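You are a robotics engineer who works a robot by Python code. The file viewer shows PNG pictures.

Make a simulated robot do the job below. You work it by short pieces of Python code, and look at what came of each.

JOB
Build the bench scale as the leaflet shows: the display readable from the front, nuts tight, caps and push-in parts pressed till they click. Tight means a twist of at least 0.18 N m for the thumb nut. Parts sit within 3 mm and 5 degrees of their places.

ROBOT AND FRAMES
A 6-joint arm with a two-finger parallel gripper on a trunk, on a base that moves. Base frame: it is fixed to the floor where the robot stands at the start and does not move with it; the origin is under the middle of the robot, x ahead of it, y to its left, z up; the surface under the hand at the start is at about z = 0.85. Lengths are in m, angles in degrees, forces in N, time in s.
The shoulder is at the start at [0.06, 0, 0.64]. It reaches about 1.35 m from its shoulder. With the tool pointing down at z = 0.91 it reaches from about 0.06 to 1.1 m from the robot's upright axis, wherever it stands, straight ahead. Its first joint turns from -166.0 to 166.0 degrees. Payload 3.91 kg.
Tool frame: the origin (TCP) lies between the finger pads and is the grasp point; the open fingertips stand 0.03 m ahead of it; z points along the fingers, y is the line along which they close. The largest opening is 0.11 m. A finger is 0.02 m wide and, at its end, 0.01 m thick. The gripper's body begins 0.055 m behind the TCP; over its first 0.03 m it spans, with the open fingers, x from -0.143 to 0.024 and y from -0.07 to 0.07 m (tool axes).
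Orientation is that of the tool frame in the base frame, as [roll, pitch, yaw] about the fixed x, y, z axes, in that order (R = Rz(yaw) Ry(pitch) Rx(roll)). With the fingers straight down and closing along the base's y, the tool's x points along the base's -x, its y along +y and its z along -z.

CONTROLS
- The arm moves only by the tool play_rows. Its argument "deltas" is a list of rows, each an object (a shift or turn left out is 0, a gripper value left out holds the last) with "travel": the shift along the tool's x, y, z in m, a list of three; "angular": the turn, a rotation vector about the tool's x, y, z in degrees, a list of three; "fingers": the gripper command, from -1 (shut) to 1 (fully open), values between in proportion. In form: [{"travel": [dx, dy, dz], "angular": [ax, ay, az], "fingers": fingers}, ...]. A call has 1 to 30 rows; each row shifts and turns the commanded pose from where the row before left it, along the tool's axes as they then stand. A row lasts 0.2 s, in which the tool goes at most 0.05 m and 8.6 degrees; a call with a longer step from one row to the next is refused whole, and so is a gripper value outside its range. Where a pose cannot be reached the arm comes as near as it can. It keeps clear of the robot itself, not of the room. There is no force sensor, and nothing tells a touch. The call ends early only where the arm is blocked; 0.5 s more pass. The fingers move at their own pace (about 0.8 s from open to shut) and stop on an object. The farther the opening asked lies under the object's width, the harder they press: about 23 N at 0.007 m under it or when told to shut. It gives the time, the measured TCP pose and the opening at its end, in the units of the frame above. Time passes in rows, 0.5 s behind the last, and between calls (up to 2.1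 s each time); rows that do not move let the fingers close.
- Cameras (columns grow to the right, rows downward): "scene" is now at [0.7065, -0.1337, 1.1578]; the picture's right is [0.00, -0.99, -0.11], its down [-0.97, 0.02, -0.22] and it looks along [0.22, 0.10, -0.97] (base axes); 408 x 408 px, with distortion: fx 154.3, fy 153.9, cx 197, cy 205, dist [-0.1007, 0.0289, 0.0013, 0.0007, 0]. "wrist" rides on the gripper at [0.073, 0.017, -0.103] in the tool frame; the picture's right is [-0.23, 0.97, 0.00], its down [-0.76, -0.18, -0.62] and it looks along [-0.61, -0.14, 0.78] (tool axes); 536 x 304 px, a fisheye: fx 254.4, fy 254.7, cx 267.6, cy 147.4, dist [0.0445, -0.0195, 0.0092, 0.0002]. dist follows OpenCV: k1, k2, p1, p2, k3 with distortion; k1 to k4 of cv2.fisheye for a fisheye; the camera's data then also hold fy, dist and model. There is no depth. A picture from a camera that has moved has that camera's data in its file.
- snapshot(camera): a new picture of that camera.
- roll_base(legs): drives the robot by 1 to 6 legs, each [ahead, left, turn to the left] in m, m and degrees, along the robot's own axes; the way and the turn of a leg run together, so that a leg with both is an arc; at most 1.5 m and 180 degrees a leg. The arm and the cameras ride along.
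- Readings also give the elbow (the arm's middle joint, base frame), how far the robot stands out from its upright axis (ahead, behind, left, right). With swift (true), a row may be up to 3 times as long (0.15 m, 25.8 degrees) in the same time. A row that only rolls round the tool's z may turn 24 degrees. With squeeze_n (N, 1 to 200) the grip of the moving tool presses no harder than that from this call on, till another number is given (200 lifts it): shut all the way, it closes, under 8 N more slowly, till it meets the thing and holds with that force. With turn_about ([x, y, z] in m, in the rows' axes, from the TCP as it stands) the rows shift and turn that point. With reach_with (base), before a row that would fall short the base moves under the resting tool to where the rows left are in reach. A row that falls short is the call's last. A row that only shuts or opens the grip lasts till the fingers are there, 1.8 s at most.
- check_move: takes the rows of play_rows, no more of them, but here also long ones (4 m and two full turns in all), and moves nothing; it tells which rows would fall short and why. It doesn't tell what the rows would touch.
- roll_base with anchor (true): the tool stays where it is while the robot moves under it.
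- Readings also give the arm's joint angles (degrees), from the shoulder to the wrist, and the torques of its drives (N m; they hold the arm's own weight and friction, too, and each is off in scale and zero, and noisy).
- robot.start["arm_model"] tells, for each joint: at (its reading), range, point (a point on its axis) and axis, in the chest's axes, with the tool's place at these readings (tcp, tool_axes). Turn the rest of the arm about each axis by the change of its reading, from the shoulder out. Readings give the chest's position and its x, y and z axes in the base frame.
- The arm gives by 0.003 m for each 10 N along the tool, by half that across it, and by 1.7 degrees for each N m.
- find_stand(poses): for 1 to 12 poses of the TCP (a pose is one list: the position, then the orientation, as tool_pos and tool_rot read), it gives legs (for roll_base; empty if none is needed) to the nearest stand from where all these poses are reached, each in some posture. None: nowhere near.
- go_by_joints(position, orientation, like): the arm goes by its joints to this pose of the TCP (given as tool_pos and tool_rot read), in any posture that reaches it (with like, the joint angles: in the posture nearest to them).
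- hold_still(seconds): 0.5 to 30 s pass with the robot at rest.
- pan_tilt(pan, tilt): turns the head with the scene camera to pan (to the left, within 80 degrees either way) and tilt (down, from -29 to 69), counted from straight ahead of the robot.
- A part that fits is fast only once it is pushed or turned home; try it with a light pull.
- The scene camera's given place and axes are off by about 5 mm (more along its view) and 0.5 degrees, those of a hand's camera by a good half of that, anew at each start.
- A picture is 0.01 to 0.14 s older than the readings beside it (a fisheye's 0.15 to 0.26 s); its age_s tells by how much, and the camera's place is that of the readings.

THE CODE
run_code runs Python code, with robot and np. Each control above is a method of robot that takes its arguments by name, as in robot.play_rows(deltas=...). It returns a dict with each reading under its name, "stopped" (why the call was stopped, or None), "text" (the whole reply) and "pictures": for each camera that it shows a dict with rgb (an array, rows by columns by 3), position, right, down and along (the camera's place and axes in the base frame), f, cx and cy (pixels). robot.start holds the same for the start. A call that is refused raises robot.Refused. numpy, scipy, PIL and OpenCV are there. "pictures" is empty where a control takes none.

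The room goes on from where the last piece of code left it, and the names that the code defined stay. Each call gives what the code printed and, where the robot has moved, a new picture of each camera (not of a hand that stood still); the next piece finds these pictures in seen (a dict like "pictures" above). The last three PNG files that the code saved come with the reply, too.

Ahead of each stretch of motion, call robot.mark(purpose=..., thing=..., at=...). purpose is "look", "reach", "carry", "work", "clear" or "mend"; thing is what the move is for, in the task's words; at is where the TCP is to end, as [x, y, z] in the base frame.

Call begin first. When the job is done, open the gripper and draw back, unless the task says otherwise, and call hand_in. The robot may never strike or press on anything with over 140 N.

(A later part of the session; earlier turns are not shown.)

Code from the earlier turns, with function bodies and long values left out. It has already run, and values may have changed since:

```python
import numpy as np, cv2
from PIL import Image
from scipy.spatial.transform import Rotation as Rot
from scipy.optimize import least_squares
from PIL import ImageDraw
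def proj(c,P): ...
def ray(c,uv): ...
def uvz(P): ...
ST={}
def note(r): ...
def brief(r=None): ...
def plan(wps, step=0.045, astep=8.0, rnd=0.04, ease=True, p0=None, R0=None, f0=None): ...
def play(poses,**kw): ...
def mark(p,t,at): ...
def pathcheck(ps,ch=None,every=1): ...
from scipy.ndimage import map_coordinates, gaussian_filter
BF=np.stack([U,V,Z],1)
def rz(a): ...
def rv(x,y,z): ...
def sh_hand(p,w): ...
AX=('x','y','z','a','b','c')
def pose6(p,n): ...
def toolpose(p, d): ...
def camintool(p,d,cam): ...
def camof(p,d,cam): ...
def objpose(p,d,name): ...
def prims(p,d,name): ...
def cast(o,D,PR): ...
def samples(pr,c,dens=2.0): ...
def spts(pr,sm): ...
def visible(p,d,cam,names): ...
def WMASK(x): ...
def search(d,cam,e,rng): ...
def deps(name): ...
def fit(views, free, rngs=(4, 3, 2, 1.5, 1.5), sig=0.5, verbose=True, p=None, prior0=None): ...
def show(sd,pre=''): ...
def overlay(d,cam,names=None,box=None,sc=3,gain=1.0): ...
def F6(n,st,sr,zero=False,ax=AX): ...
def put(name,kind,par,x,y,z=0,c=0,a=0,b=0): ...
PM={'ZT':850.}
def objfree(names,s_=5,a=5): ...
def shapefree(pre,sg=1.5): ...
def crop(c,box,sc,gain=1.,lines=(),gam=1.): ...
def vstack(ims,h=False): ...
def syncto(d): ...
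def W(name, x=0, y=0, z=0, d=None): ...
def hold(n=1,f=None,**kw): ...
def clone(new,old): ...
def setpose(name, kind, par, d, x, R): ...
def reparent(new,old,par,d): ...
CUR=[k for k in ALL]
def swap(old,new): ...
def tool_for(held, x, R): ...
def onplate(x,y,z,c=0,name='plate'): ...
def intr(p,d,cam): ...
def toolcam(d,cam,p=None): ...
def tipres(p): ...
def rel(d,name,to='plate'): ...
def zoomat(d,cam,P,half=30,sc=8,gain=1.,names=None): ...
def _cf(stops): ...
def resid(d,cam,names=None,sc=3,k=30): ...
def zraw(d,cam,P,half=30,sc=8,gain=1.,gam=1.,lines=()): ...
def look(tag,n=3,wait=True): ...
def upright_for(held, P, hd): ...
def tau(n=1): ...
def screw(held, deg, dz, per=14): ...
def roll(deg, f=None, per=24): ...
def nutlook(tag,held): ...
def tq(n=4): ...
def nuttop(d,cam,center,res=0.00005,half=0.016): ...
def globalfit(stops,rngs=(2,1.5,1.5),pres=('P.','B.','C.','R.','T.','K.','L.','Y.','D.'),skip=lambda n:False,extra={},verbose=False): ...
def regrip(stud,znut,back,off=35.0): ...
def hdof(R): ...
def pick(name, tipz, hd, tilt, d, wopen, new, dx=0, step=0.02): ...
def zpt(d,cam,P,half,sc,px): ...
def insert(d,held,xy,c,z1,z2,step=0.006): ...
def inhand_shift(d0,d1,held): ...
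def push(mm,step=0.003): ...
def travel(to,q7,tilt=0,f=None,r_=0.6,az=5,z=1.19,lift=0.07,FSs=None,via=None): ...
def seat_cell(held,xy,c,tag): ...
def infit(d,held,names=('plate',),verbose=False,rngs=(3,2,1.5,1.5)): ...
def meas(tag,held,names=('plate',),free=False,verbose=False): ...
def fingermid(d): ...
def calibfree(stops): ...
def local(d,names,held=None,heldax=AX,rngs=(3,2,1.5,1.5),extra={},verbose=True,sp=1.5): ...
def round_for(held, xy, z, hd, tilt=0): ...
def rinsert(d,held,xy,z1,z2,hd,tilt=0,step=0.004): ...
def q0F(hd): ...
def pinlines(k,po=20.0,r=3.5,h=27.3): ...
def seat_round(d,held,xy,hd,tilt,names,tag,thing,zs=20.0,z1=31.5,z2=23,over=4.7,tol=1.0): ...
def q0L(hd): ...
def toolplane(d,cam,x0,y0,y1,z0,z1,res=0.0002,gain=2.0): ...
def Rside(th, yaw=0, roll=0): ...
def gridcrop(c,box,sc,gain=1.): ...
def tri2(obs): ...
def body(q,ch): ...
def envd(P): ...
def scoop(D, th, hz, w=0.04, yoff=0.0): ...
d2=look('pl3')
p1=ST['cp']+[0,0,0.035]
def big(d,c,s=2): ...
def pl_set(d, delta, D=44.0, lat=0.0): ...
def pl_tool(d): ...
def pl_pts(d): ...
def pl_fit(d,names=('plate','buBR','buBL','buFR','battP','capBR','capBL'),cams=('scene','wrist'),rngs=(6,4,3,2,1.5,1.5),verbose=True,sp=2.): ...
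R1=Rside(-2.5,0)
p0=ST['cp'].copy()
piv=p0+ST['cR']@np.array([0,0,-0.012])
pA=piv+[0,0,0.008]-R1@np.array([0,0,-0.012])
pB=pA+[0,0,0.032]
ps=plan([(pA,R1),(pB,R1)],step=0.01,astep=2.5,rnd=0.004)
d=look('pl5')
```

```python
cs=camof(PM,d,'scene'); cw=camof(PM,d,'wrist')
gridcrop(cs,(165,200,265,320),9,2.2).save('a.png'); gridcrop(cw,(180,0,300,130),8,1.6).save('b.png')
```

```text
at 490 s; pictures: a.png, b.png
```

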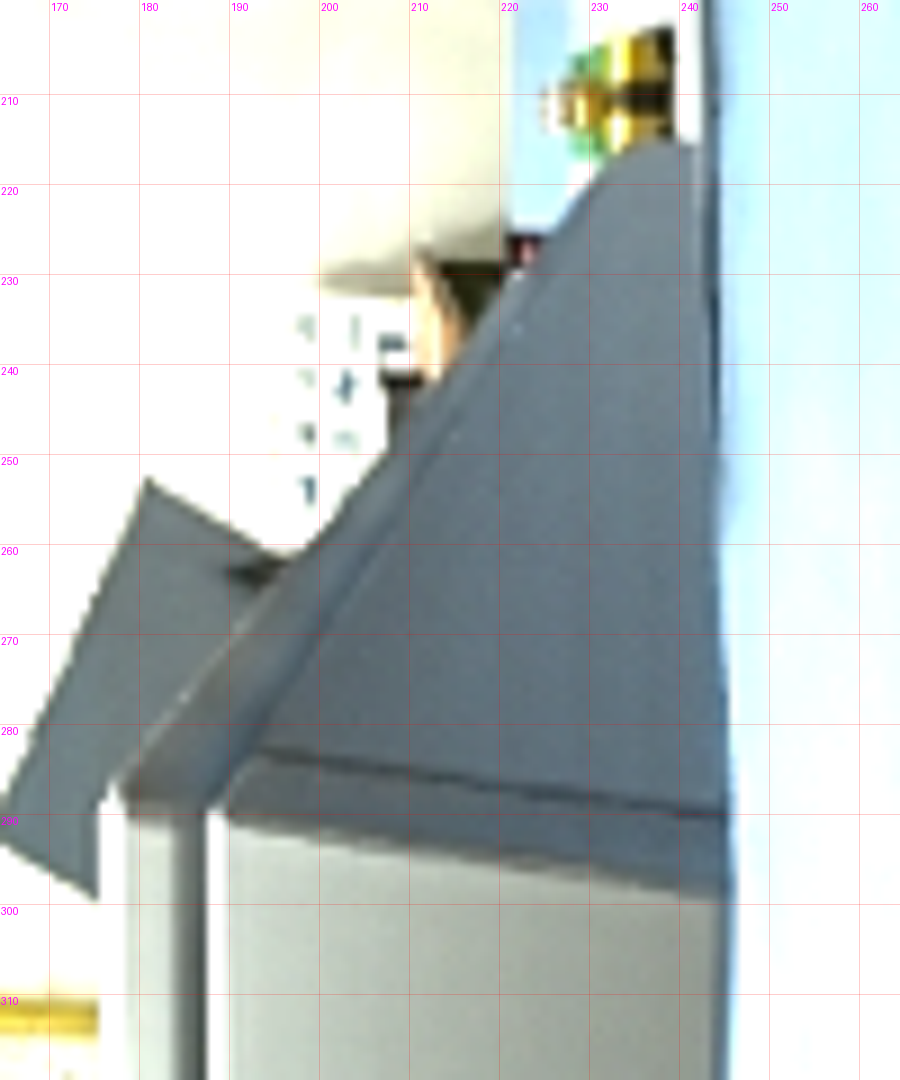

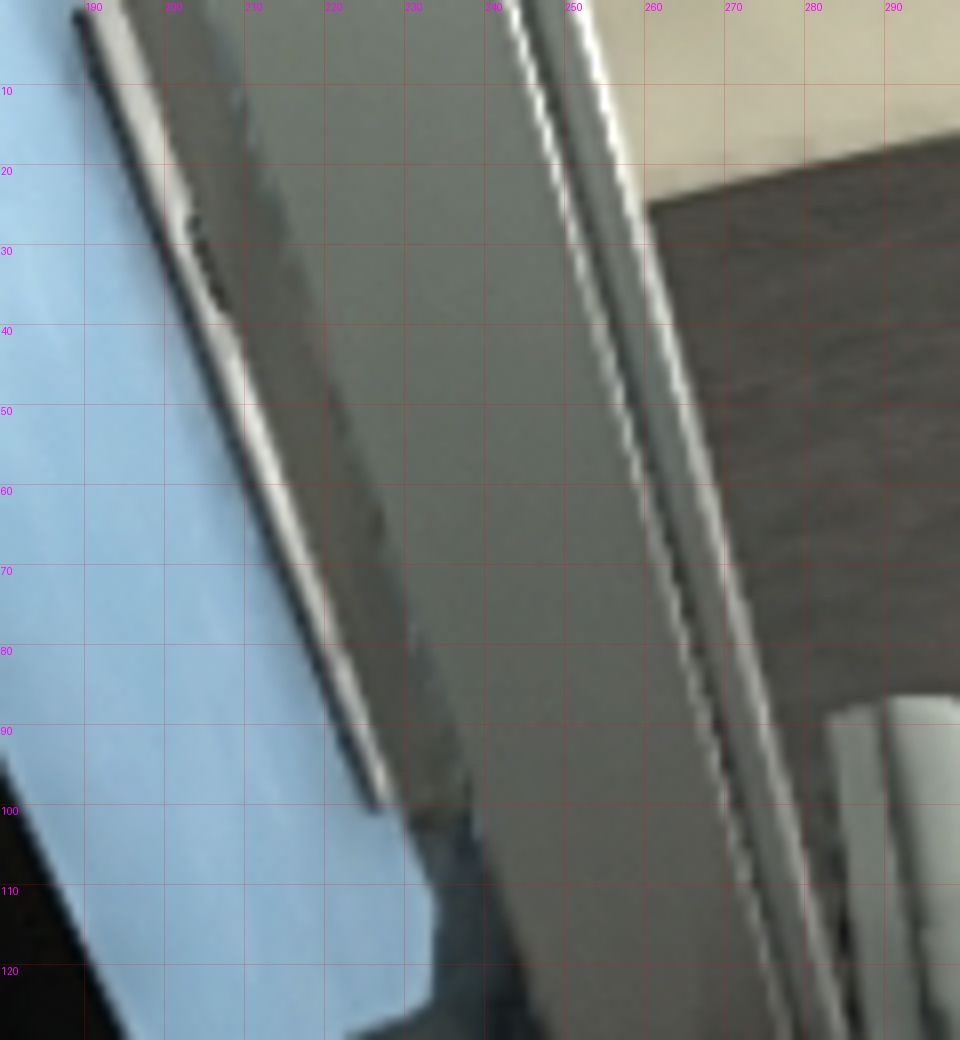

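```python
RHO=0.9
def PLINES(rho=None):
    r=RHO if rho is None else rho; k=0.3*r
    # name: (A, B, radius, outward direction hint)
    return dict(nb=((125-r,88,-15+r),(125-r,-88,-15+r),r,(0,0,-1)), nt=((125-r,88,-r),(125-r,-88,-r),r,(0,0,1)),
      nc=((125-k,90-k,-4.5),(125-k,90-k,-13.5),0,(1,-1,0)), ss=((122,90-.6*r,-4.5),(122,90-.6*r,-13.5),0,(1,0,0)),
      st=((123,90-r,-r),(-123,90-r,-r),r,(0,0,1)), sb=((123,90-r,-15+r),(-123,90-r,-15+r),r,(0,0,-1)),
      fv=((-125+r,90-r,-2),(-125+r,90-r,-13),r,(0,1,0)), nbc=((125-k,88,-15+k),(125-k,-88,-15+k),0,(0,0,-1)),
      fb=((-123.5,88,-15+r),(-123.5,-88,-15+r),r,(0,0,-1)), ns=((125-.6*r,88,-3),(125-.6*r,-88,-3),0,(0,0,1)))
def lres(c,o,Q,ln,px):
    A,B_,r,hint=ln; A=o+Q@np.array(A)/1000; B_=o+Q@np.array(B_)/1000; e=(B_-A)/np.linalg.norm(B_-A)
    dv=ray(c,np.asarray(px,float)); dv/=np.linalg.norm(dv,axis=1)[:,None]; n=np.cross(dv,e); n/=np.linalg.norm(n,axis=1)[:,None]
    n*=np.sign(n@(Q@np.array(hint,float)))[:,None]; w=c['position']-A
    b=dv@e; t=(b*(e@w)-dv@w)/(1-b*b)
    return (n@w-r/1000)*c['f']/np.abs(t)
def edgepts(d,cam,p0,p1,n,rng=2.,mode='edge',curve=None):
    img=gaussian_filter(d[cam]['rgb'].astype(float),(0.5,0.5,0)); out=[]
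    P=np.array(p0,float)+(np.array(p1,float)-p0)*np.linspace(0,1,n)[:,None] if curve is None else curve
    T=np.gradient(P,axis=0); T/=np.linalg.norm(T,axis=1)[:,None]; ss=np.arange(-rng-.5,rng+.51,.125)
    for q,t in zip(P,T):
        nn=np.array([-t[1],t[0]]); I=0
        for o in(-.7,0,.7):
            X=q+nn*ss[:,None]+t*o; I=I+np.stack([map_coordinates(img[...,k],[X[:,1],X[:,0]],order=3,mode='nearest') for k in range(3)],-1)/3
        if mode=='edge': G=np.linalg.norm(I[8:]-I[:-8],axis=1)
        else: G=-(I[4:-4].sum(1)); G=G-G.min()
        j=np.argmax(G*np.exp(-.5*(ss[4:-4]/(1.5*rng))**2))
        if 0<j<len(G)-1: out.append(q+nn*ss[4:-4][j])
    return np.array(out)
OB5={'scene':dict(nb=edgepts(d,'scene',(246,303),(244.5,345),8),nt=edgepts(d,'scene',(175.3,294),(175.5,298),3,1.5),nc=edgepts(d,'scene',(194,291.7),(241,298.6),10,1.5),ss=edgepts(d,'scene',(197,283.3),(242,290),10,1.5,'dark'),
  st=np.vstack([edgepts(d,'scene',(199.5,259.5),(207,250.5),4,1.5),edgepts(d,'scene',(227,224),(231,219),3,1.5)]),sb=np.vstack([edgepts(d,'scene',(245.3,284),(244,254),7,1.5),edgepts(d,'scene',(242,222),(242,217),3,1.)]),fv=edgepts(d,'scene',(235,215.3),(240,215.5),4,1.5)),
 'wrist':dict(nt=edgepts(d,'wrist',(261.5,32),(280,100),10,1.5),nbc=edgepts(d,'wrist',(207,4),(236,92),12,2),fb=np.vstack([edgepts(d,'wrist',(195.5,3),(202,20),4,1.5),edgepts(d,'wrist',(210,43),(227,94),8,1.5)]),ns=edgepts(d,'wrist',(246.5,4),(272,95),12,2,'dark'))}
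def pfit(d,OB,cams=('scene','wrist'),extra={}):
    keys=['platter.'+a for a in AX]+list(extra); x0=np.array([PM.get(k,0.) for k in keys]); sg=np.array([10,10,10,3,3,3]+list(extra.values())); L=PLINES()
    def f(x):
        PM.update(zip(keys,x)); o,Q=objpose(PM,d,'platter'); r=[(x-x0)/sg*0.3]
        for cam in cams:
            c=camof(PM,d,cam); r+=[lres(c,o,Q,L[k],v) for k,v in OB[cam].items() if len(v)]
        return np.concatenate(r)
    o_=least_squares(f,x0,loss='soft_l1',f_scale=.3,diff_step=None,x_scale=1); f(o_.x); sd=np.sqrt(np.diag(np.linalg.inv(o_.jac.T@o_.jac)))*0.3
    o,Q=objpose(PM,d,'platter')
    for cam in OB: c=camof(PM,d,cam); print(cam,{k:(round(float(np.mean(lres(c,o,Q,L[k],v))),2),round(float(np.std(lres(c,o,Q,L[k],v))),2)) for k,v in OB[cam].items() if len(v)})
    print('in tool',*pl_tool(d),'sd',sd.round(2),{k:round(PM[k],2) for k in extra})
pfit(d,OB5,('scene',)); pfit(d,OB5)
```

```text
scene {'nb': (-0.0, 0.08), 'nt': (-0.01, 0.03), 'nc': (0.59, 0.14), 'ss': (-1.86, 0.1), 'st': (-0.0, 0.13), 'sb': (-0.02, 0.17), 'fv': (-0.15, 0.23)}
wrist {'nt': (6.14, 0.28), 'nbc': (-7.53, 0.55), 'fb': (-2.26, 0.27), 'ns': (7.84, 0.42)}
in tool [ -0.31  -9.33 -13.06] [  0.38 -16.81   0.19] sd [0.2  0.15 0.62 0.4  0.07 0.08] {}
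scene {'nb': (0.04, 0.18), 'nt': (0.05, 0.04), 'nc': (0.5, 0.23), 'ss': (-1.96, 0.14), 'st': (-0.29, 0.08), 'sb': (0.16, 0.39), 'fv': (0.13, 0.25)}
wrist {'nt': (-0.49, 0.45), 'nbc': (0.12, 0.65), 'fb': (-0.22, 0.42), 'ns': (0.62, 0.44)}
in tool [ -0.19  -7.69 -12.79] [ -0.74 -16.54   0.15] sd [0.16 0.18 0.1  0.02 0.05 0.08] {}
at 490 s; pictures: none, as the robot has not moved
```

```python
A_T=np.array([[0,-1,0],[0,0,1],[-1,0,0]],float)
INH=[np.array([-0.25,-7.6,-12.9]),np.array([0,-16.7,0.17])]
def pl_from_tool(x,Rt):
    Q=Rt@A_T@Rot.from_rotvec(np.radians(INH[1])).as_matrix(); return x+Rt@INH[0]/1000-Q@np.array([0.122,0,-0.015]),Q
def tool_from_pl(o,Q):
    Rt=Q@Rot.from_rotvec(np.radians(INH[1])).as_matrix().T@A_T.T; return BF@(o+Q@np.array([0.122,0,-0.015])-Rt@INH[0]/1000),BF@Rt
YC=27.9
def pl_hook(phi,g,up=0.,y=YC,yaw=0.):
    # platter pose: underside on the far bumpers' outer edge (+up), inner far corner g mm beyond it
    op,Qp=objpose(PM,None,'plate'); Q=Qp@rz(yaw)@rv(0,-phi,0)
    return op+Qp@np.array([-120.6,y,37.8+up])/1000-Q@np.array([-122+g,0,-3])/1000,Q
ph,Rh=tool_from_pl(*pl_hook(14.2,6,19))
print(uvz(ph),uvz(ST['cp']))
mark('carry','platter',ph)
ps=plan([(ph+[0,0,0.011],Rh),(ph,Rh)],step=0.03,rnd=0.01); pathcheck(ps,every=2)
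op,Qp=objpose(PM,None,'plate')
print([(Qp.T@(lambda oq:oq[0]+oq[1]@np.array([-.125,0,-.015])-op)(pl_from_tool(uvz(p_),BF.T@R_))*1000)[[0,2]].round().tolist() for p_,R_,_ in ps])
```

```text
[0.9497 0.455  0.9711] [1.4368 0.3675 0.9858]
rows 18 ikerr 0.0000 {'leaf': (197, 'wcam'), 'table': (47, 'wrist'), 'wall': (61, 'wrist')} q5 74.0 103.0 q6 -30.0 -26.0
[[337.0, 58.0], [308.0, 57.0], [279.0, 57.0], [250.0, 57.0], [222.0, 57.0], [193.0, 56.0], [164.0, 56.0], [135.0, 56.0], [106.0, 56.0], [78.0, 56.0], [49.0, 55.0], [20.0, 55.0], [-9.0, 55.0], [-37.0, 55.0], [-66.0, 54.0], [-95.0, 54.0], [-124.0, 54.0], [-126.0, 43.0]]
at 490 s; pictures: none, as the robot has not moved
```

```python
play(ps); brief()
d=look('pl6'); print(d['r']['joint torques'],d['r']['grip_width'])
setpose('platter','platter','table',d,*pl_from_tool(*toolpose(PM,d)))
NM=['plate','buBR','buBL','buFR','buFL','battP','capBR','capBL','capFR','cellBR','cellBL','cellFR','pcbP','nutAP','nutBP']
def cam_fit(d,cams=('scene','wrist'),rngs=(6,4,3,2,1.5,1.5),verbose=True):
    t=d['tag']; fr=F6(t+'#',2.5,.2,True); fr.update({t+'#.p':(0.,.25),t+'#.t':(0.,.2)})
    sd=fit([(d,cam,NM) for cam in cams],fr,rngs=rngs,verbose=verbose)
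    if verbose: show(sd)
cam_fit(d); setpose('platter','platter','table',d,*pl_from_tool(*toolpose(PM,d))); print(pl_pts(d))
overlay(d,'scene',None,(150,130,408,388),4,1.6).save('a.png'); overlay(d,'wrist',None,(0,0,330,220),4,1.8).save('b.png')
```

```text
t 493.7 stopped None uvz [0.9493 0.4524 0.9712] rot [87.2, 0.3, -112.1] w 0.0147
  q [8.3, 24.7, 0.0, 90.5, 100.9, 74.4, -27.8] tau [0.1, -51.68, 0.26, -23.07, 2.46, 1.28, -0.14] err mm [-1.4 -2.1  0.1] deg [0.38 0.17 0.36]
[0.58, -51.22, 0.33, -23.0, 2.45, 1.35, -0.15] 0.0147
pl6 s plate n110 0.26 | pl6 s buBL n23 0.24 | pl6 s buFL n16 0.46 | pl6 s capBR n28 0.49 | pl6 s capBL n25 0.41 | pl6 s cellBR n14 1.01 | pl6 s cellBL n14 0.41 | pl6 s pcbP n54 0.25 | pl6 s nutAP n22 0.22 | pl6 s nutBP n36 0.61 | pl6 w plate n292 0.12 | pl6 w buBL n29 0.28 | pl6 w buFR n80 0.24 | pl6 w buFL n13 0.28 | pl6 w battP n153 0.30 | pl6 w capBL n18 0.49 | pl6 w capFR n63 0.26 | pl6 w cellBL n40 0.25 | pl6 w cellFR n59 0.24 | pl6 w pcbP n51 0.53 | pl6 w nutAP n35 0.14 | pl6 w nutBP n50 0.27
pl6#.x 0.36±0.07, pl6#.y -0.97±0.08, pl6#.z -0.10±0.07, pl6#.a 0.19±0.04, pl6#.b 0.09±0.03, pl6#.c 0.03±0.02, pl6#.p 0.39±0.02, pl6#.t -0.07±0.02
{'farB': array([-127.5,  113.5,   44.6]), 'farF': array([-126.3,  -66.5,   43.1]), 'nearB': array([115.1, 114.6, 104.8]), 'nearF': array([116.3, -65.4, 103.3])}
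at 494 s; pictures: scene, wrist, a.png, b.png
```

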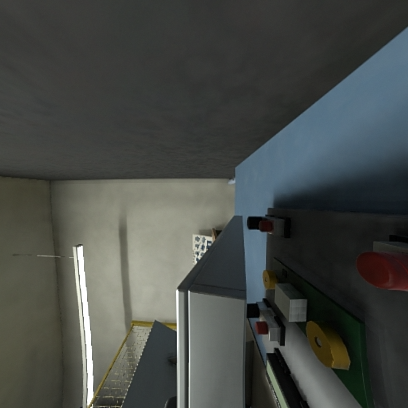

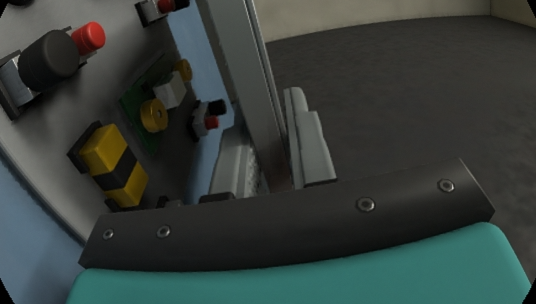

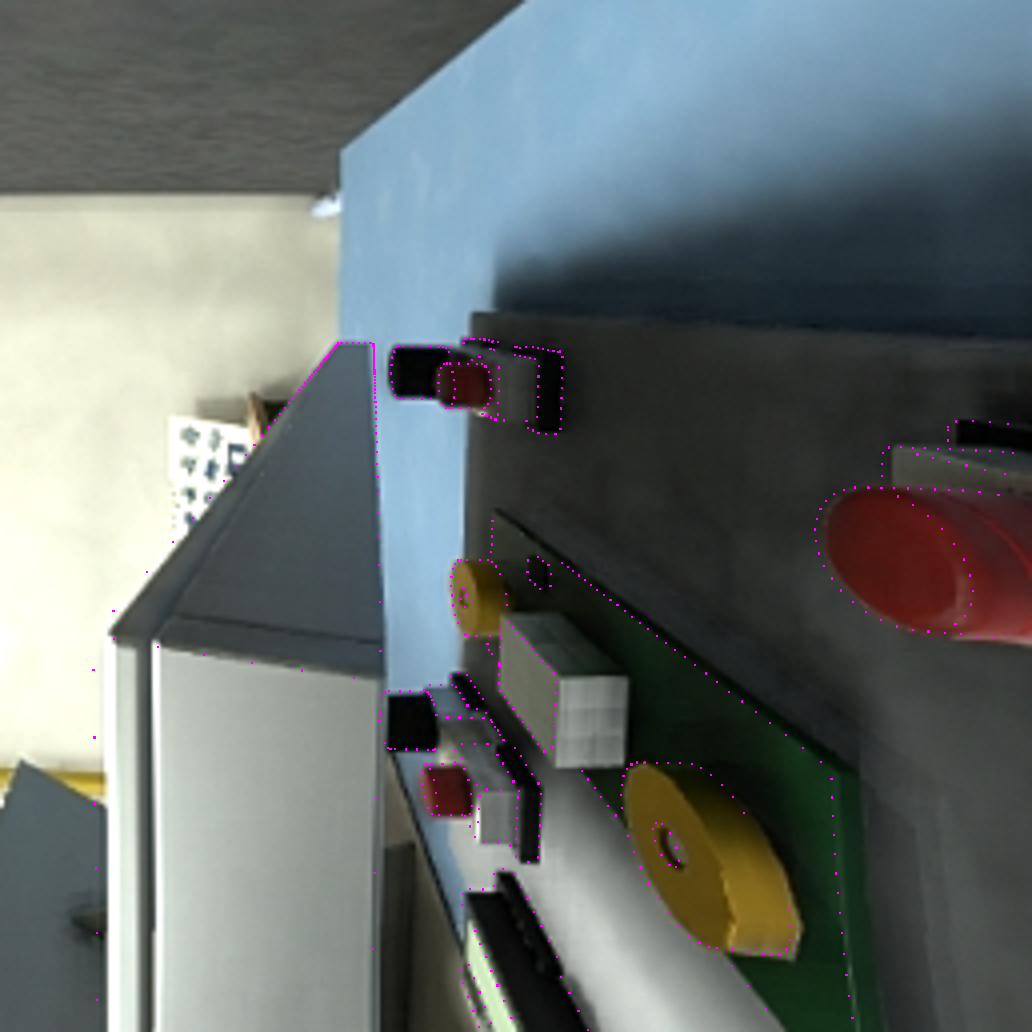

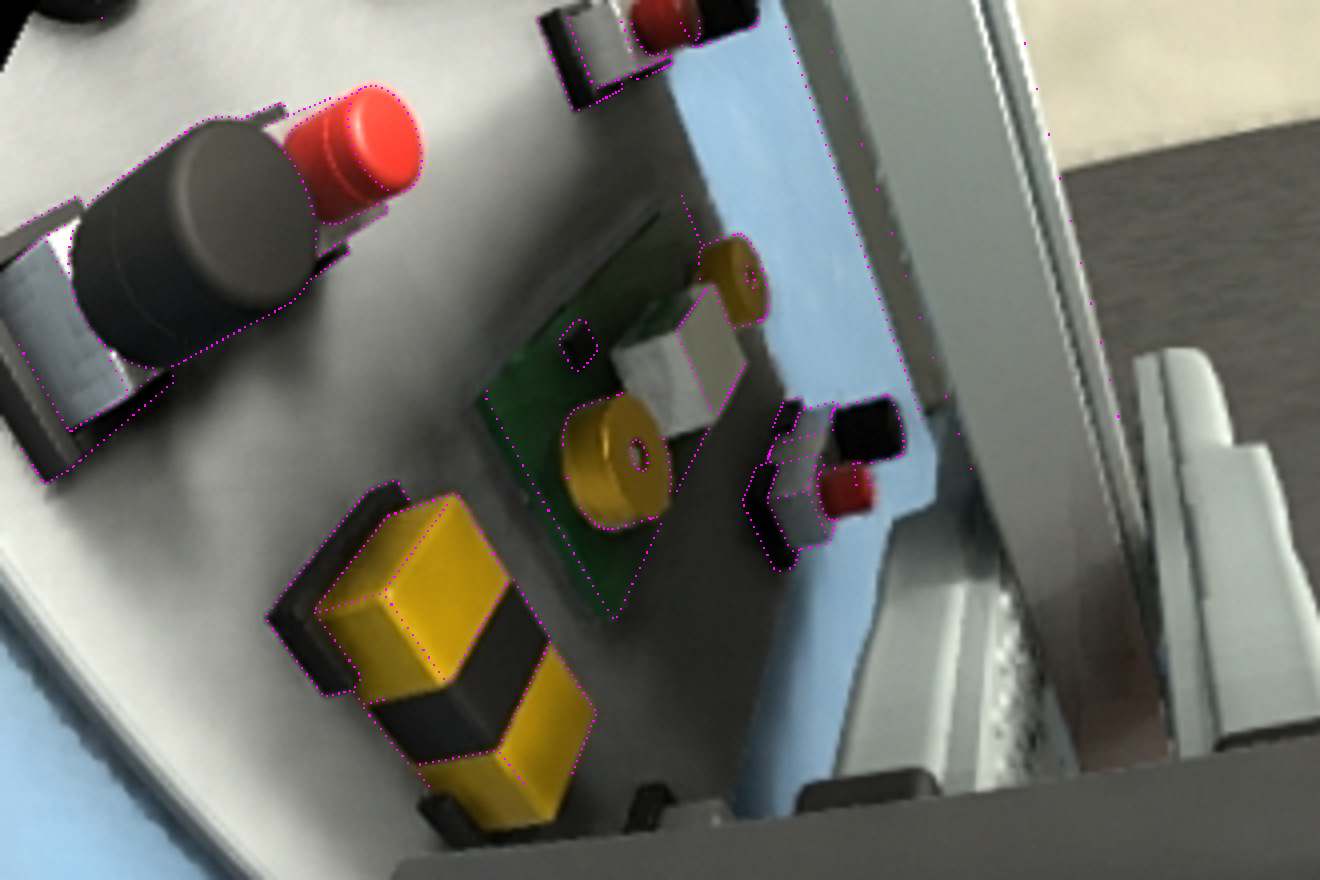

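```python
SC0={k:PM[k] for k in PM if k.startswith('sc.')}
t=d['tag']; fr=F6(t+'#',2.5,.2,True); fr.update({t+'#.p':(0.,.25),t+'#.t':(0.,.2),'sc.x':2.,'sc.y':2.,'sc.z':2.,'sc.c':.3})
sd=fit([(d,cam,NM) for cam in('scene','wrist')],fr,rngs=(4,3,2,1.5,1.5)); show(sd)
def autoOB(d,spec,rng=1.5):
    o,Q=objpose(PM,d,'platter'); L=PLINES(); OB={}
    for cam,ls in spec.items():
        c=camof(PM,d,cam); OB[cam]={}
        for k,(s0,s1,n) in ls.items():
            A,B_,r,hint=L[k]; A=o+Q@np.array(A)/1000; B_=o+Q@np.array(B_)/1000; e=(B_-A)/np.linalg.norm(B_-A)
            P=A+(B_-A)*np.linspace(s0,s1,200)[:,None]; nn=np.cross(P-c['position'],e); nn/=np.linalg.norm(nn,axis=1)[:,None]; nn*=np.sign(nn@(Q@np.array(hint,float)))[:,None]
            uv=proj(c,P+nn*r/1000); h,w=c['rgb'].shape[:2]; ok=(uv[:,0]>3)&(uv[:,0]<w-4)&(uv[:,1]>3)&(uv[:,1]<h-4); uv=uv[ok]
            if len(uv)<3: OB[cam][k]=np.zeros((0,2)); continue
            s=np.r_[0,np.cumsum(np.linalg.norm(np.diff(uv,axis=0),axis=1))]; sN=np.linspace(0,s[-1],n); cv=np.c_[np.interp(sN,s,uv[:,0]),np.interp(sN,s,uv[:,1])]
            OB[cam][k]=edgepts(d,cam,None,None,n,rng,'dark' if k in('ss','ns') else 'edge',curve=cv)
    return OB
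# the platter has hardly moved in the hand: start from the earlier picture's points
OB6={cam:{k:v for k,v in OB5[cam].items() if k!='ss'} for cam in OB5}
pfit(d,OB6)
SPEC={'scene':dict(nb=(0,.06,6),nt=(0.01,.1,8),nc=(0,1,8),st=(0.02,.97,14),sb=(0.02,.95,14),fv=(0,1,5)),'wrist':dict(nt=(.45,.85,10),nbc=(.45,.85,10),fb=(.05,.7,12),ns=(.45,.85,10))}
for it in range(2): OB6=autoOB(d,SPEC); pfit(d,OB6)
print(pl_pts(d))
def showOB(d,OB,cam,box,sc,gain=1.8):
    im=overlay(d,cam,None,box,sc,gain); dr=ImageDraw.Draw(im)
    for v in OB[cam].values():
        for q in (v-box[:2]+.5)*sc-.5: dr.ellipse([q[0]-2,q[1]-2,q[0]+2,q[1]+2],outline=(0,255,0))
    return im
showOB(d,OB6,'scene',(160,190,408,360),5).save('a.png'); showOB(d,OB6,'wrist',(160,0,300,140),6).save('b.png')
```

```text
pl6 s plate n110 0.18 | pl6 s buBL n23 0.16 | pl6 s buFL n16 0.19 | pl6 s capBR n33 0.75 | pl6 s capBL n24 0.38 | pl6 s cellBR n20 0.28 | pl6 s cellBL n14 0.50 | pl6 s pcbP n58 0.28 | pl6 s nutAP n22 0.13 | pl6 s nutBP n38 0.36 | pl6 w plate n293 0.12 | pl6 w buBL n29 0.30 | pl6 w buFR n80 0.23 | pl6 w buFL n13 0.29 | pl6 w battP n152 0.30 | pl6 w capBL n18 0.52 | pl6 w capFR n63 0.24 | pl6 w cellBL n40 0.24 | pl6 w cellFR n59 0.23 | pl6 w pcbP n51 0.54 | pl6 w nutAP n35 0.14 | pl6 w nutBP n50 0.27
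pl6#.x 0.36±0.07, pl6#.y -1.03±0.08, pl6#.z -0.06±0.07, pl6#.a 0.23±0.05, pl6#.b 0.08±0.03, pl6#.c 0.03±0.02, pl6#.p 0.23±0.04, pl6#.t -0.20±0.03, sc.x -1.72±0.17, sc.y 1.79±0.15, sc.z -6.77±0.16, sc.c -0.02±0.07
scene {'nb': (0.05, 0.09), 'nt': (-0.19, 0.03), 'nc': (0.02, 0.19), 'st': (0.1, 0.15), 'sb': (-0.06, 0.19), 'fv': (0.08, 0.24)}
wrist {'nt': (-0.31, 0.33), 'nbc': (0.33, 0.55), 'fb': (0.04, 0.27), 'ns': (0.81, 0.27)}
in tool [  0.13  -7.61 -11.67] [ -0.42 -16.55  -0.01] sd [0.17 0.15 0.07 0.02 0.03 0.08] {}
scene {'nb': (0.28, 0.12), 'nt': (-0.24, 0.12), 'nc': (0.11, 0.21), 'st': (0.27, 0.28), 'sb': (-0.2, 0.12), 'fv': (-0.08, 0.06)}
wrist {'nt': (-0.34, 0.57), 'nbc': (0.11, 0.29), 'fb': (0.21, 0.19), 'ns': (0.84, 0.34)}
in tool [  0.21  -7.63 -11.55] [ -0.44 -16.52  -0.04] sd [0.14 0.12 0.08 0.02 0.03 0.06] {}
scene {'nb': (0.27, 0.09), 'nt': (-0.26, 0.14), 'nc': (0.11, 0.21), 'st': (0.26, 0.27), 'sb': (-0.2, 0.12), 'fv': (-0.1, 0.09)}
wrist {'nt': (-0.32, 0.58), 'nbc': (0.1, 0.3), 'fb': (0.22, 0.2), 'ns': (0.8, 0.34)}
in tool [  0.21  -7.63 -11.56] [ -0.44 -16.51  -0.04] sd [0.14 0.12 0.08 0.02 0.03 0.06] {}
{'farB': array([-128.7,  113.6,   44.8]), 'farF': array([-128.3,  -66.4,   44.5]), 'nearB': array([114.2, 114.1, 104.2]), 'nearF': array([114.6, -65.9, 103.9])}
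at 494 s; pictures: a.png, b.png
```

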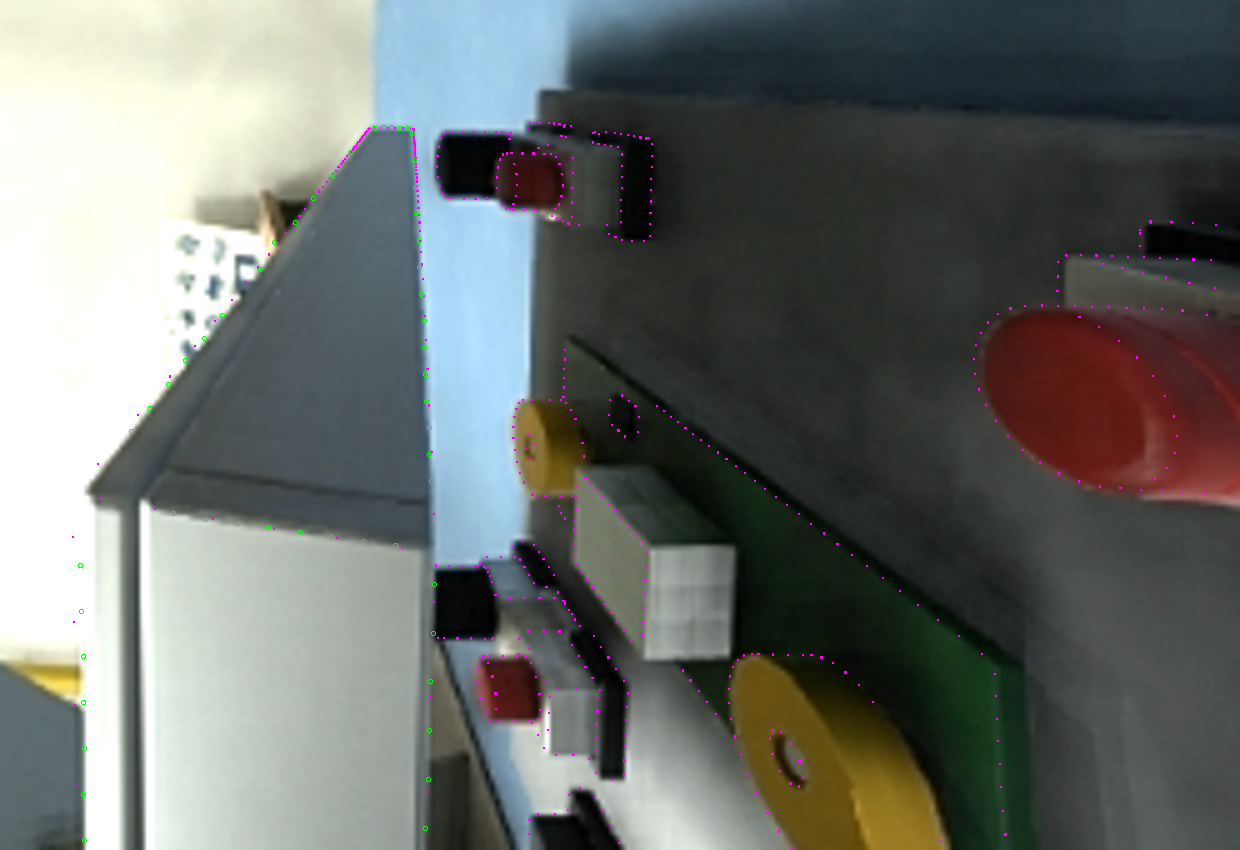

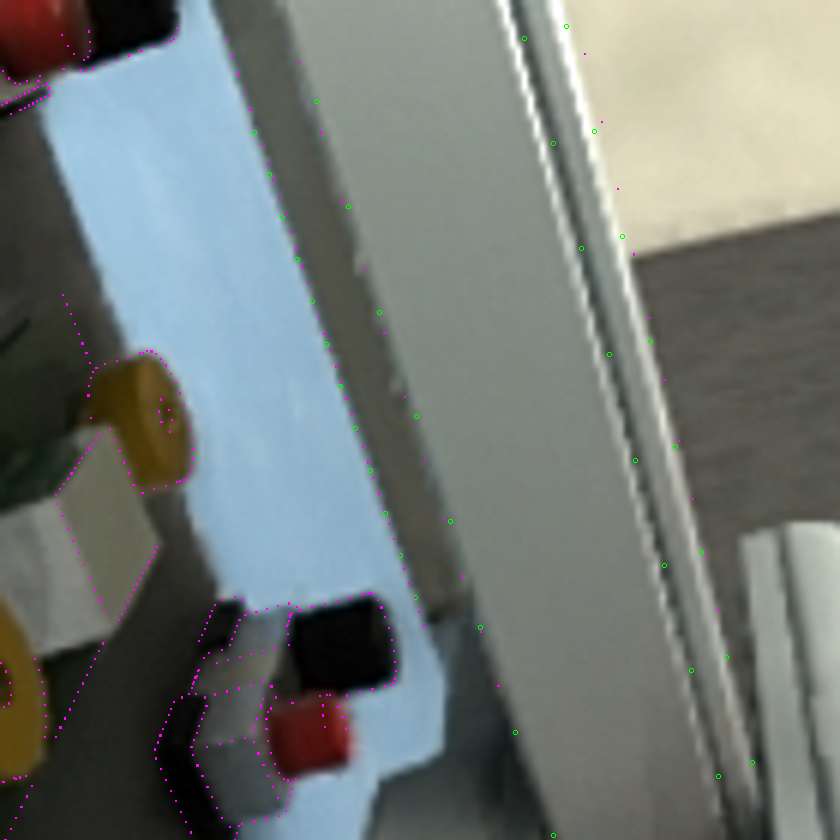

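```python
INH[0],INH[1]=pl_tool(d)
def pmeas(tag,spec=None,verbose=False,guess=None):
    d=look(tag); 
    setpose('platter','platter','table',d,*(guess or pl_from_tool(*toolpose(PM,d))))
    cam_fit(d,verbose=verbose)
    if guess is None: setpose('platter','platter','table',d,*pl_from_tool(*toolpose(PM,d)))
    for it,rg in enumerate((2.,1.5)):
        OB=autoOB(d,spec or SPEC,rg)
        if it==0:
            import io,contextlib
            with contextlib.redirect_stdout(io.StringIO()): pfit(d,OB)
        else: pfit(d,OB)
    print(pl_pts(d)); print('true-cmd',(uvz(BF@toolpose(PM,d)[0]-ST['cp'])*1000).round(1),'tau',d['r']['joint torques'],'w',d['r']['grip_width'])
    return d,OB
print('true-cmd before',(uvz(BF@toolpose(PM,d)[0]-ST['cp'])*1000).round(1))
syncto(d); p1,R1=tool_from_pl(*pl_hook(13.9,6.5,16.5,y=YC-0.6))
mark('carry','platter',tool_from_pl(*pl_hook(13.9,6.5,0))[0])
play(plan([(p1,R1)],step=0.003))
d,OB=pmeas('pl7')
showOB(d,OB,'scene',(160,190,408,360),5).save('a.png')
```

```text
true-cmd before [ 0.  -3.5 -0.2]
scene {'nb': (0.28, 0.12), 'nt': (-0.25, 0.13), 'nc': (0.13, 0.22), 'st': (0.3, 0.3), 'sb': (-0.13, 0.26), 'fv': (-0.12, 0.06)}
wrist {'nt': (-0.33, 0.58), 'nbc': (0.14, 0.34), 'fb': (0.19, 0.19), 'ns': (0.81, 0.31)}
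in tool [  0.24  -7.62 -11.56] [ -0.42 -16.54  -0.03] sd [0.15 0.12 0.08 0.02 0.03 0.06] {}
{'farB': array([-126.7,  117.5,   40.1]), 'farF': array([-126.3,  -62.5,   41. ]), 'nearB': array([115.9, 118.3, 100.7]), 'nearF': array([116.3, -61.7, 101.6])}
true-cmd [0.2 1.1 0.7] tau [0.23, -51.86, 0.8, -23.08, 2.38, 1.36, -0.16] w 0.0147
at 496 s; pictures: scene, wrist, a.png
```

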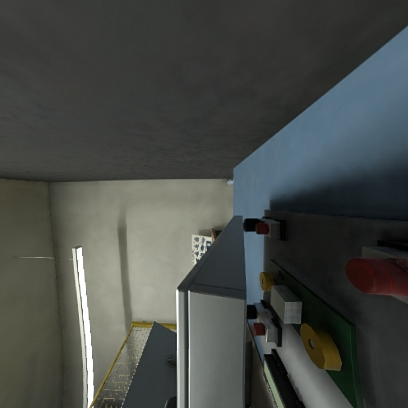

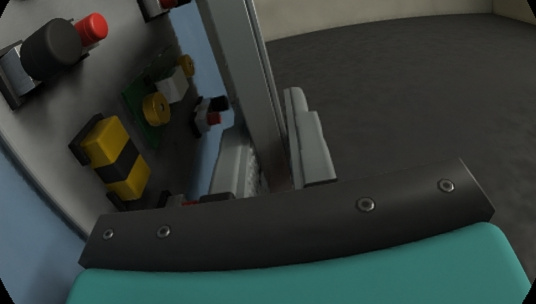

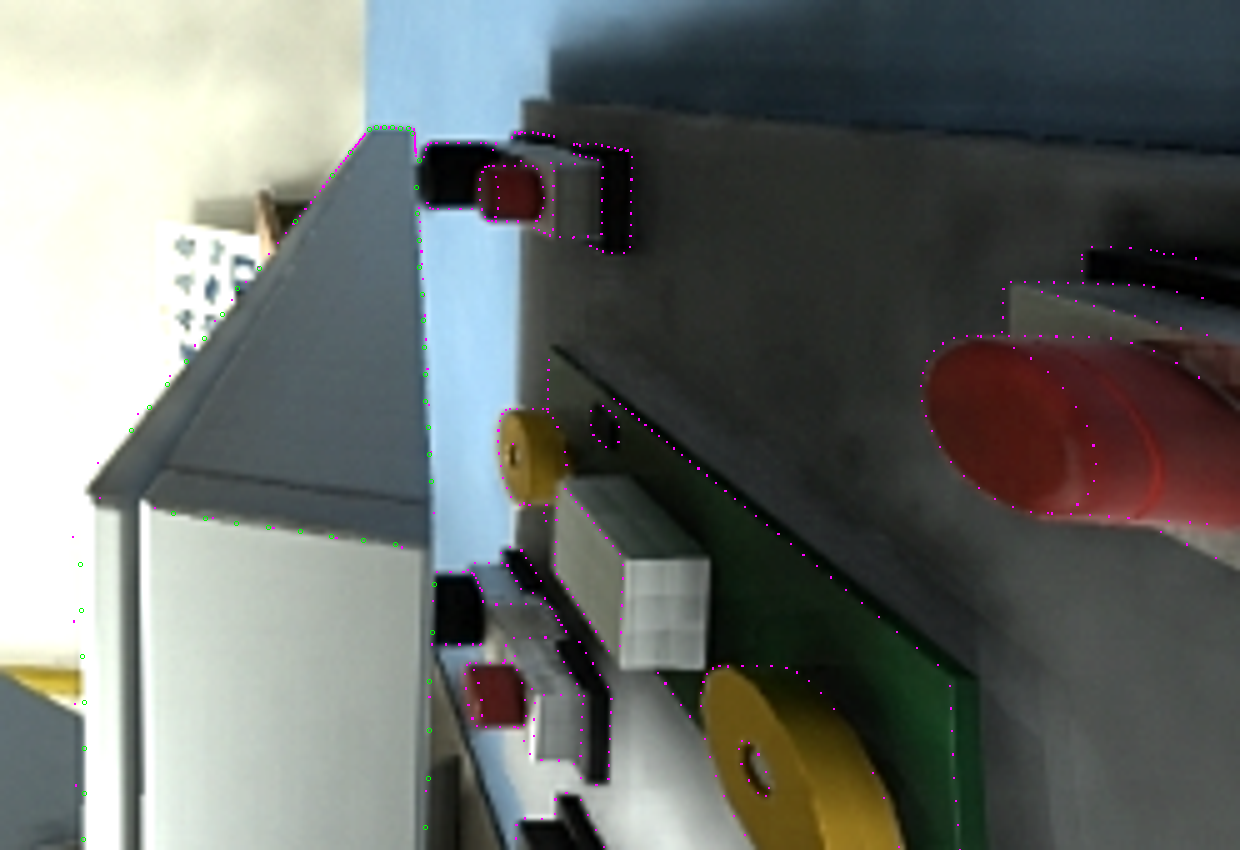

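```python
push(17.5,step=0.004)
d,OB=pmeas('pl8')
showOB(d,OB,'scene',(160,190,408,360),5).save('a.png'); showOB(d,OB,'wrist',(130,0,300,140),6).save('b.png')
```

```text
scene {'nb': (0.29, 0.19), 'nt': (-0.24, 0.09), 'nc': (0.16, 0.25), 'st': (0.22, 0.41), 'sb': (-0.28, 0.21), 'fv': (-0.12, 0.05)}
wrist {'nt': (-0.34, 0.5), 'nbc': (0.14, 0.38), 'fb': (0.3, 0.34), 'ns': (0.85, 0.27)}
in tool [  0.32  -7.58 -11.55] [ -0.28 -16.45   0.04] sd [0.15 0.13 0.08 0.02 0.04 0.06] {}
{'farB': array([-127.3,  117.3,   25.5]), 'farF': array([-126.8,  -62.7,   25.2]), 'nearB': array([115.6, 117.8,  84.9]), 'nearF': array([116. , -62.2,  84.7])}
true-cmd [0.  0.6 1.8] tau [1.07, -50.17, 0.6, -21.53, 1.9, 0.94, -0.07] w 0.0147
at 498 s; pictures: scene, wrist, a.png, b.png
```

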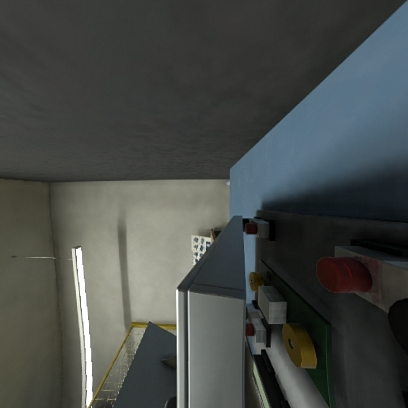

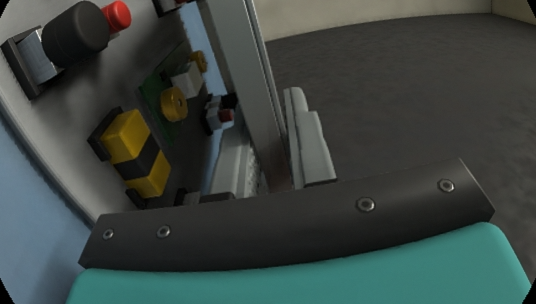

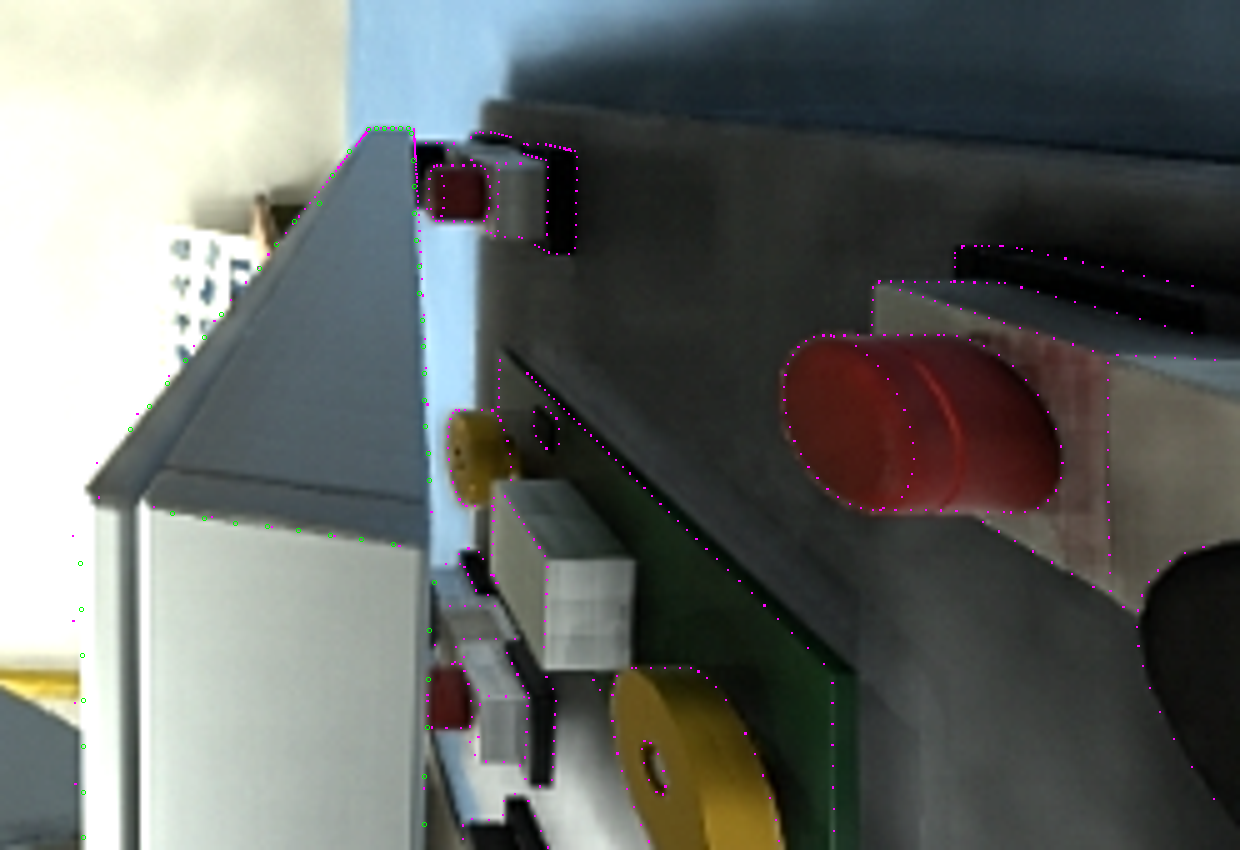

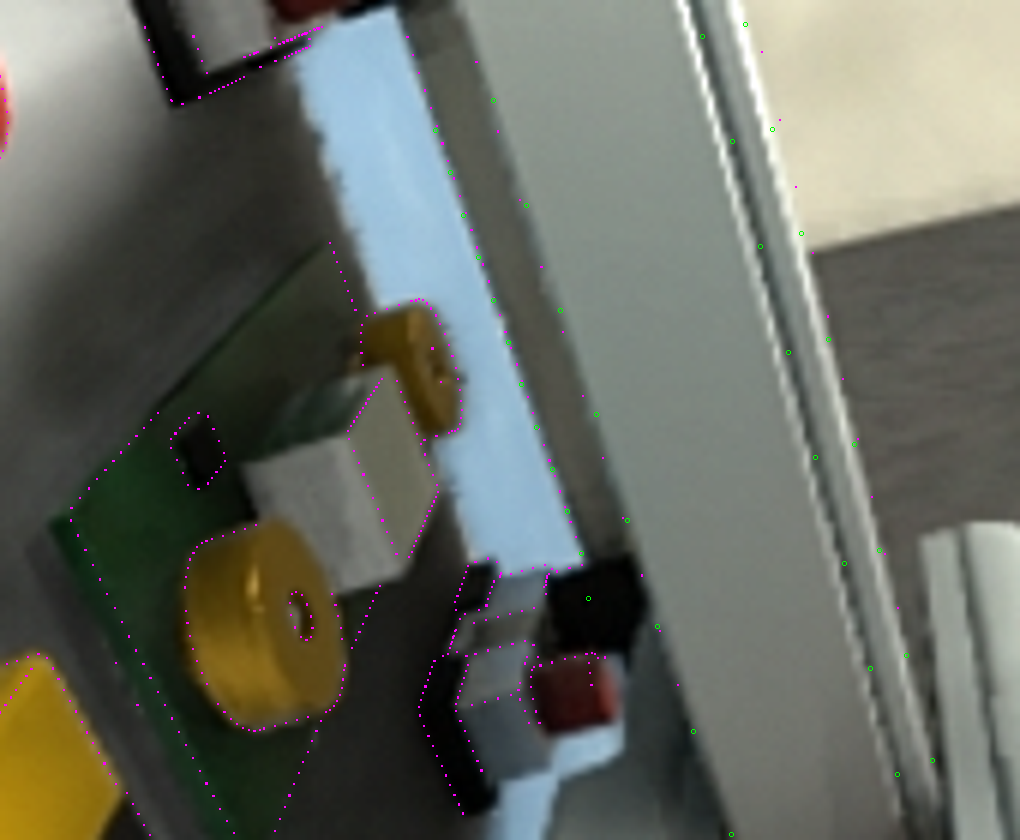

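```python
INH[0],INH[1]=pl_tool(d); I0=[INH[0].copy(),INH[1].copy()]
syncto(d); ps=[]
for s in (0.06,0.17,0.31,0.46,0.61,0.75,0.87,0.96,1.0):
    phi=13.75+(6.2-13.75)*s; INH[1]=I0[1]*np.array([1,1-s,1]); 
    p_,R_=tool_from_pl(*pl_hook(phi,6.8+(2.7-6.8)*s,1.3,y=27.6,yaw=0.1*(1-s))); ps.append((p_,R_,-1))
print((uvz(ps[0][0]-ST['cp'])*1000).round(1),(uvz(ps[-1][0]-ST['cp'])*1000).round(1)); best,e=pathcheck(ps)
assert best['table'][0]>0.012
mark('carry','platter',ps[-1][0]); play(ps); brief()
SPEC2={'scene':dict(nb=(0,.06,6),nt=(0.01,.1,8),nc=(0,1,8),st=(0.02,.97,14),sb=(0.02,.95,14),fv=(0,1,5)),'wrist':dict(nb=(.45,.85,10),ns=(.45,.85,10))}
d,OB=pmeas('pl9',SPEC2)
showOB(d,OB,'scene',(160,190,408,360),5).save('a.png'); showOB(d,OB,'wrist',(130,0,310,140),6).save('b.png')
```

```text
[ 0.3  0.3 -2.1] [  6.6   0.3 -32.7]
rows 9 ikerr 0.0000 {'leaf': (202, 'wcam'), 'table': (20, 'grip'), 'wall': (154, 'head')} q5 71.0 75.0 q6 -29.0 -27.0
t 500.0 stopped None uvz [0.9584 0.4569 0.9197] rot [95.9, -0.1, -112.5] w 0.0146
  q [8.9, 25.5, 0.0, 91.7, 93.4, 70.9, -27.1] tau [0.54, -48.13, 0.82, -21.16, 1.07, 0.6, -0.11] err mm [1.4 0.7 0.8] deg [-0.24  0.42 -0.2 ]
scene {'nb': (-0.12, 0.51), 'nt': (-0.46, 0.18), 'nc': (0.19, 0.54), 'st': (0.55, 0.59), 'sb': (0.14, 0.28), 'fv': (-0.16, 0.05)}
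wrist {'nb': (-0.1, 0.42), 'ns': (0.18, 0.5)}
in tool [  0.81  -7.2  -10.35] [-0.58  0.63  0.01] sd [0.19 0.13 0.15 0.03 0.07 0.06] {}
{'farB': array([-126.1,  118.4,   27.3]), 'farF': array([-126.9,  -61.6,   27.8]), 'nearB': array([122.6, 117.3,  53.3]), 'nearF': array([121.7, -62.7,  53.9])}
true-cmd [-0.2  0.3 -0.3] tau [0.69, -47.5, 0.53, -20.68, 0.85, 0.62, -0.06] w 0.0146
at 501 s; pictures: scene, wrist, a.png, b.png
```

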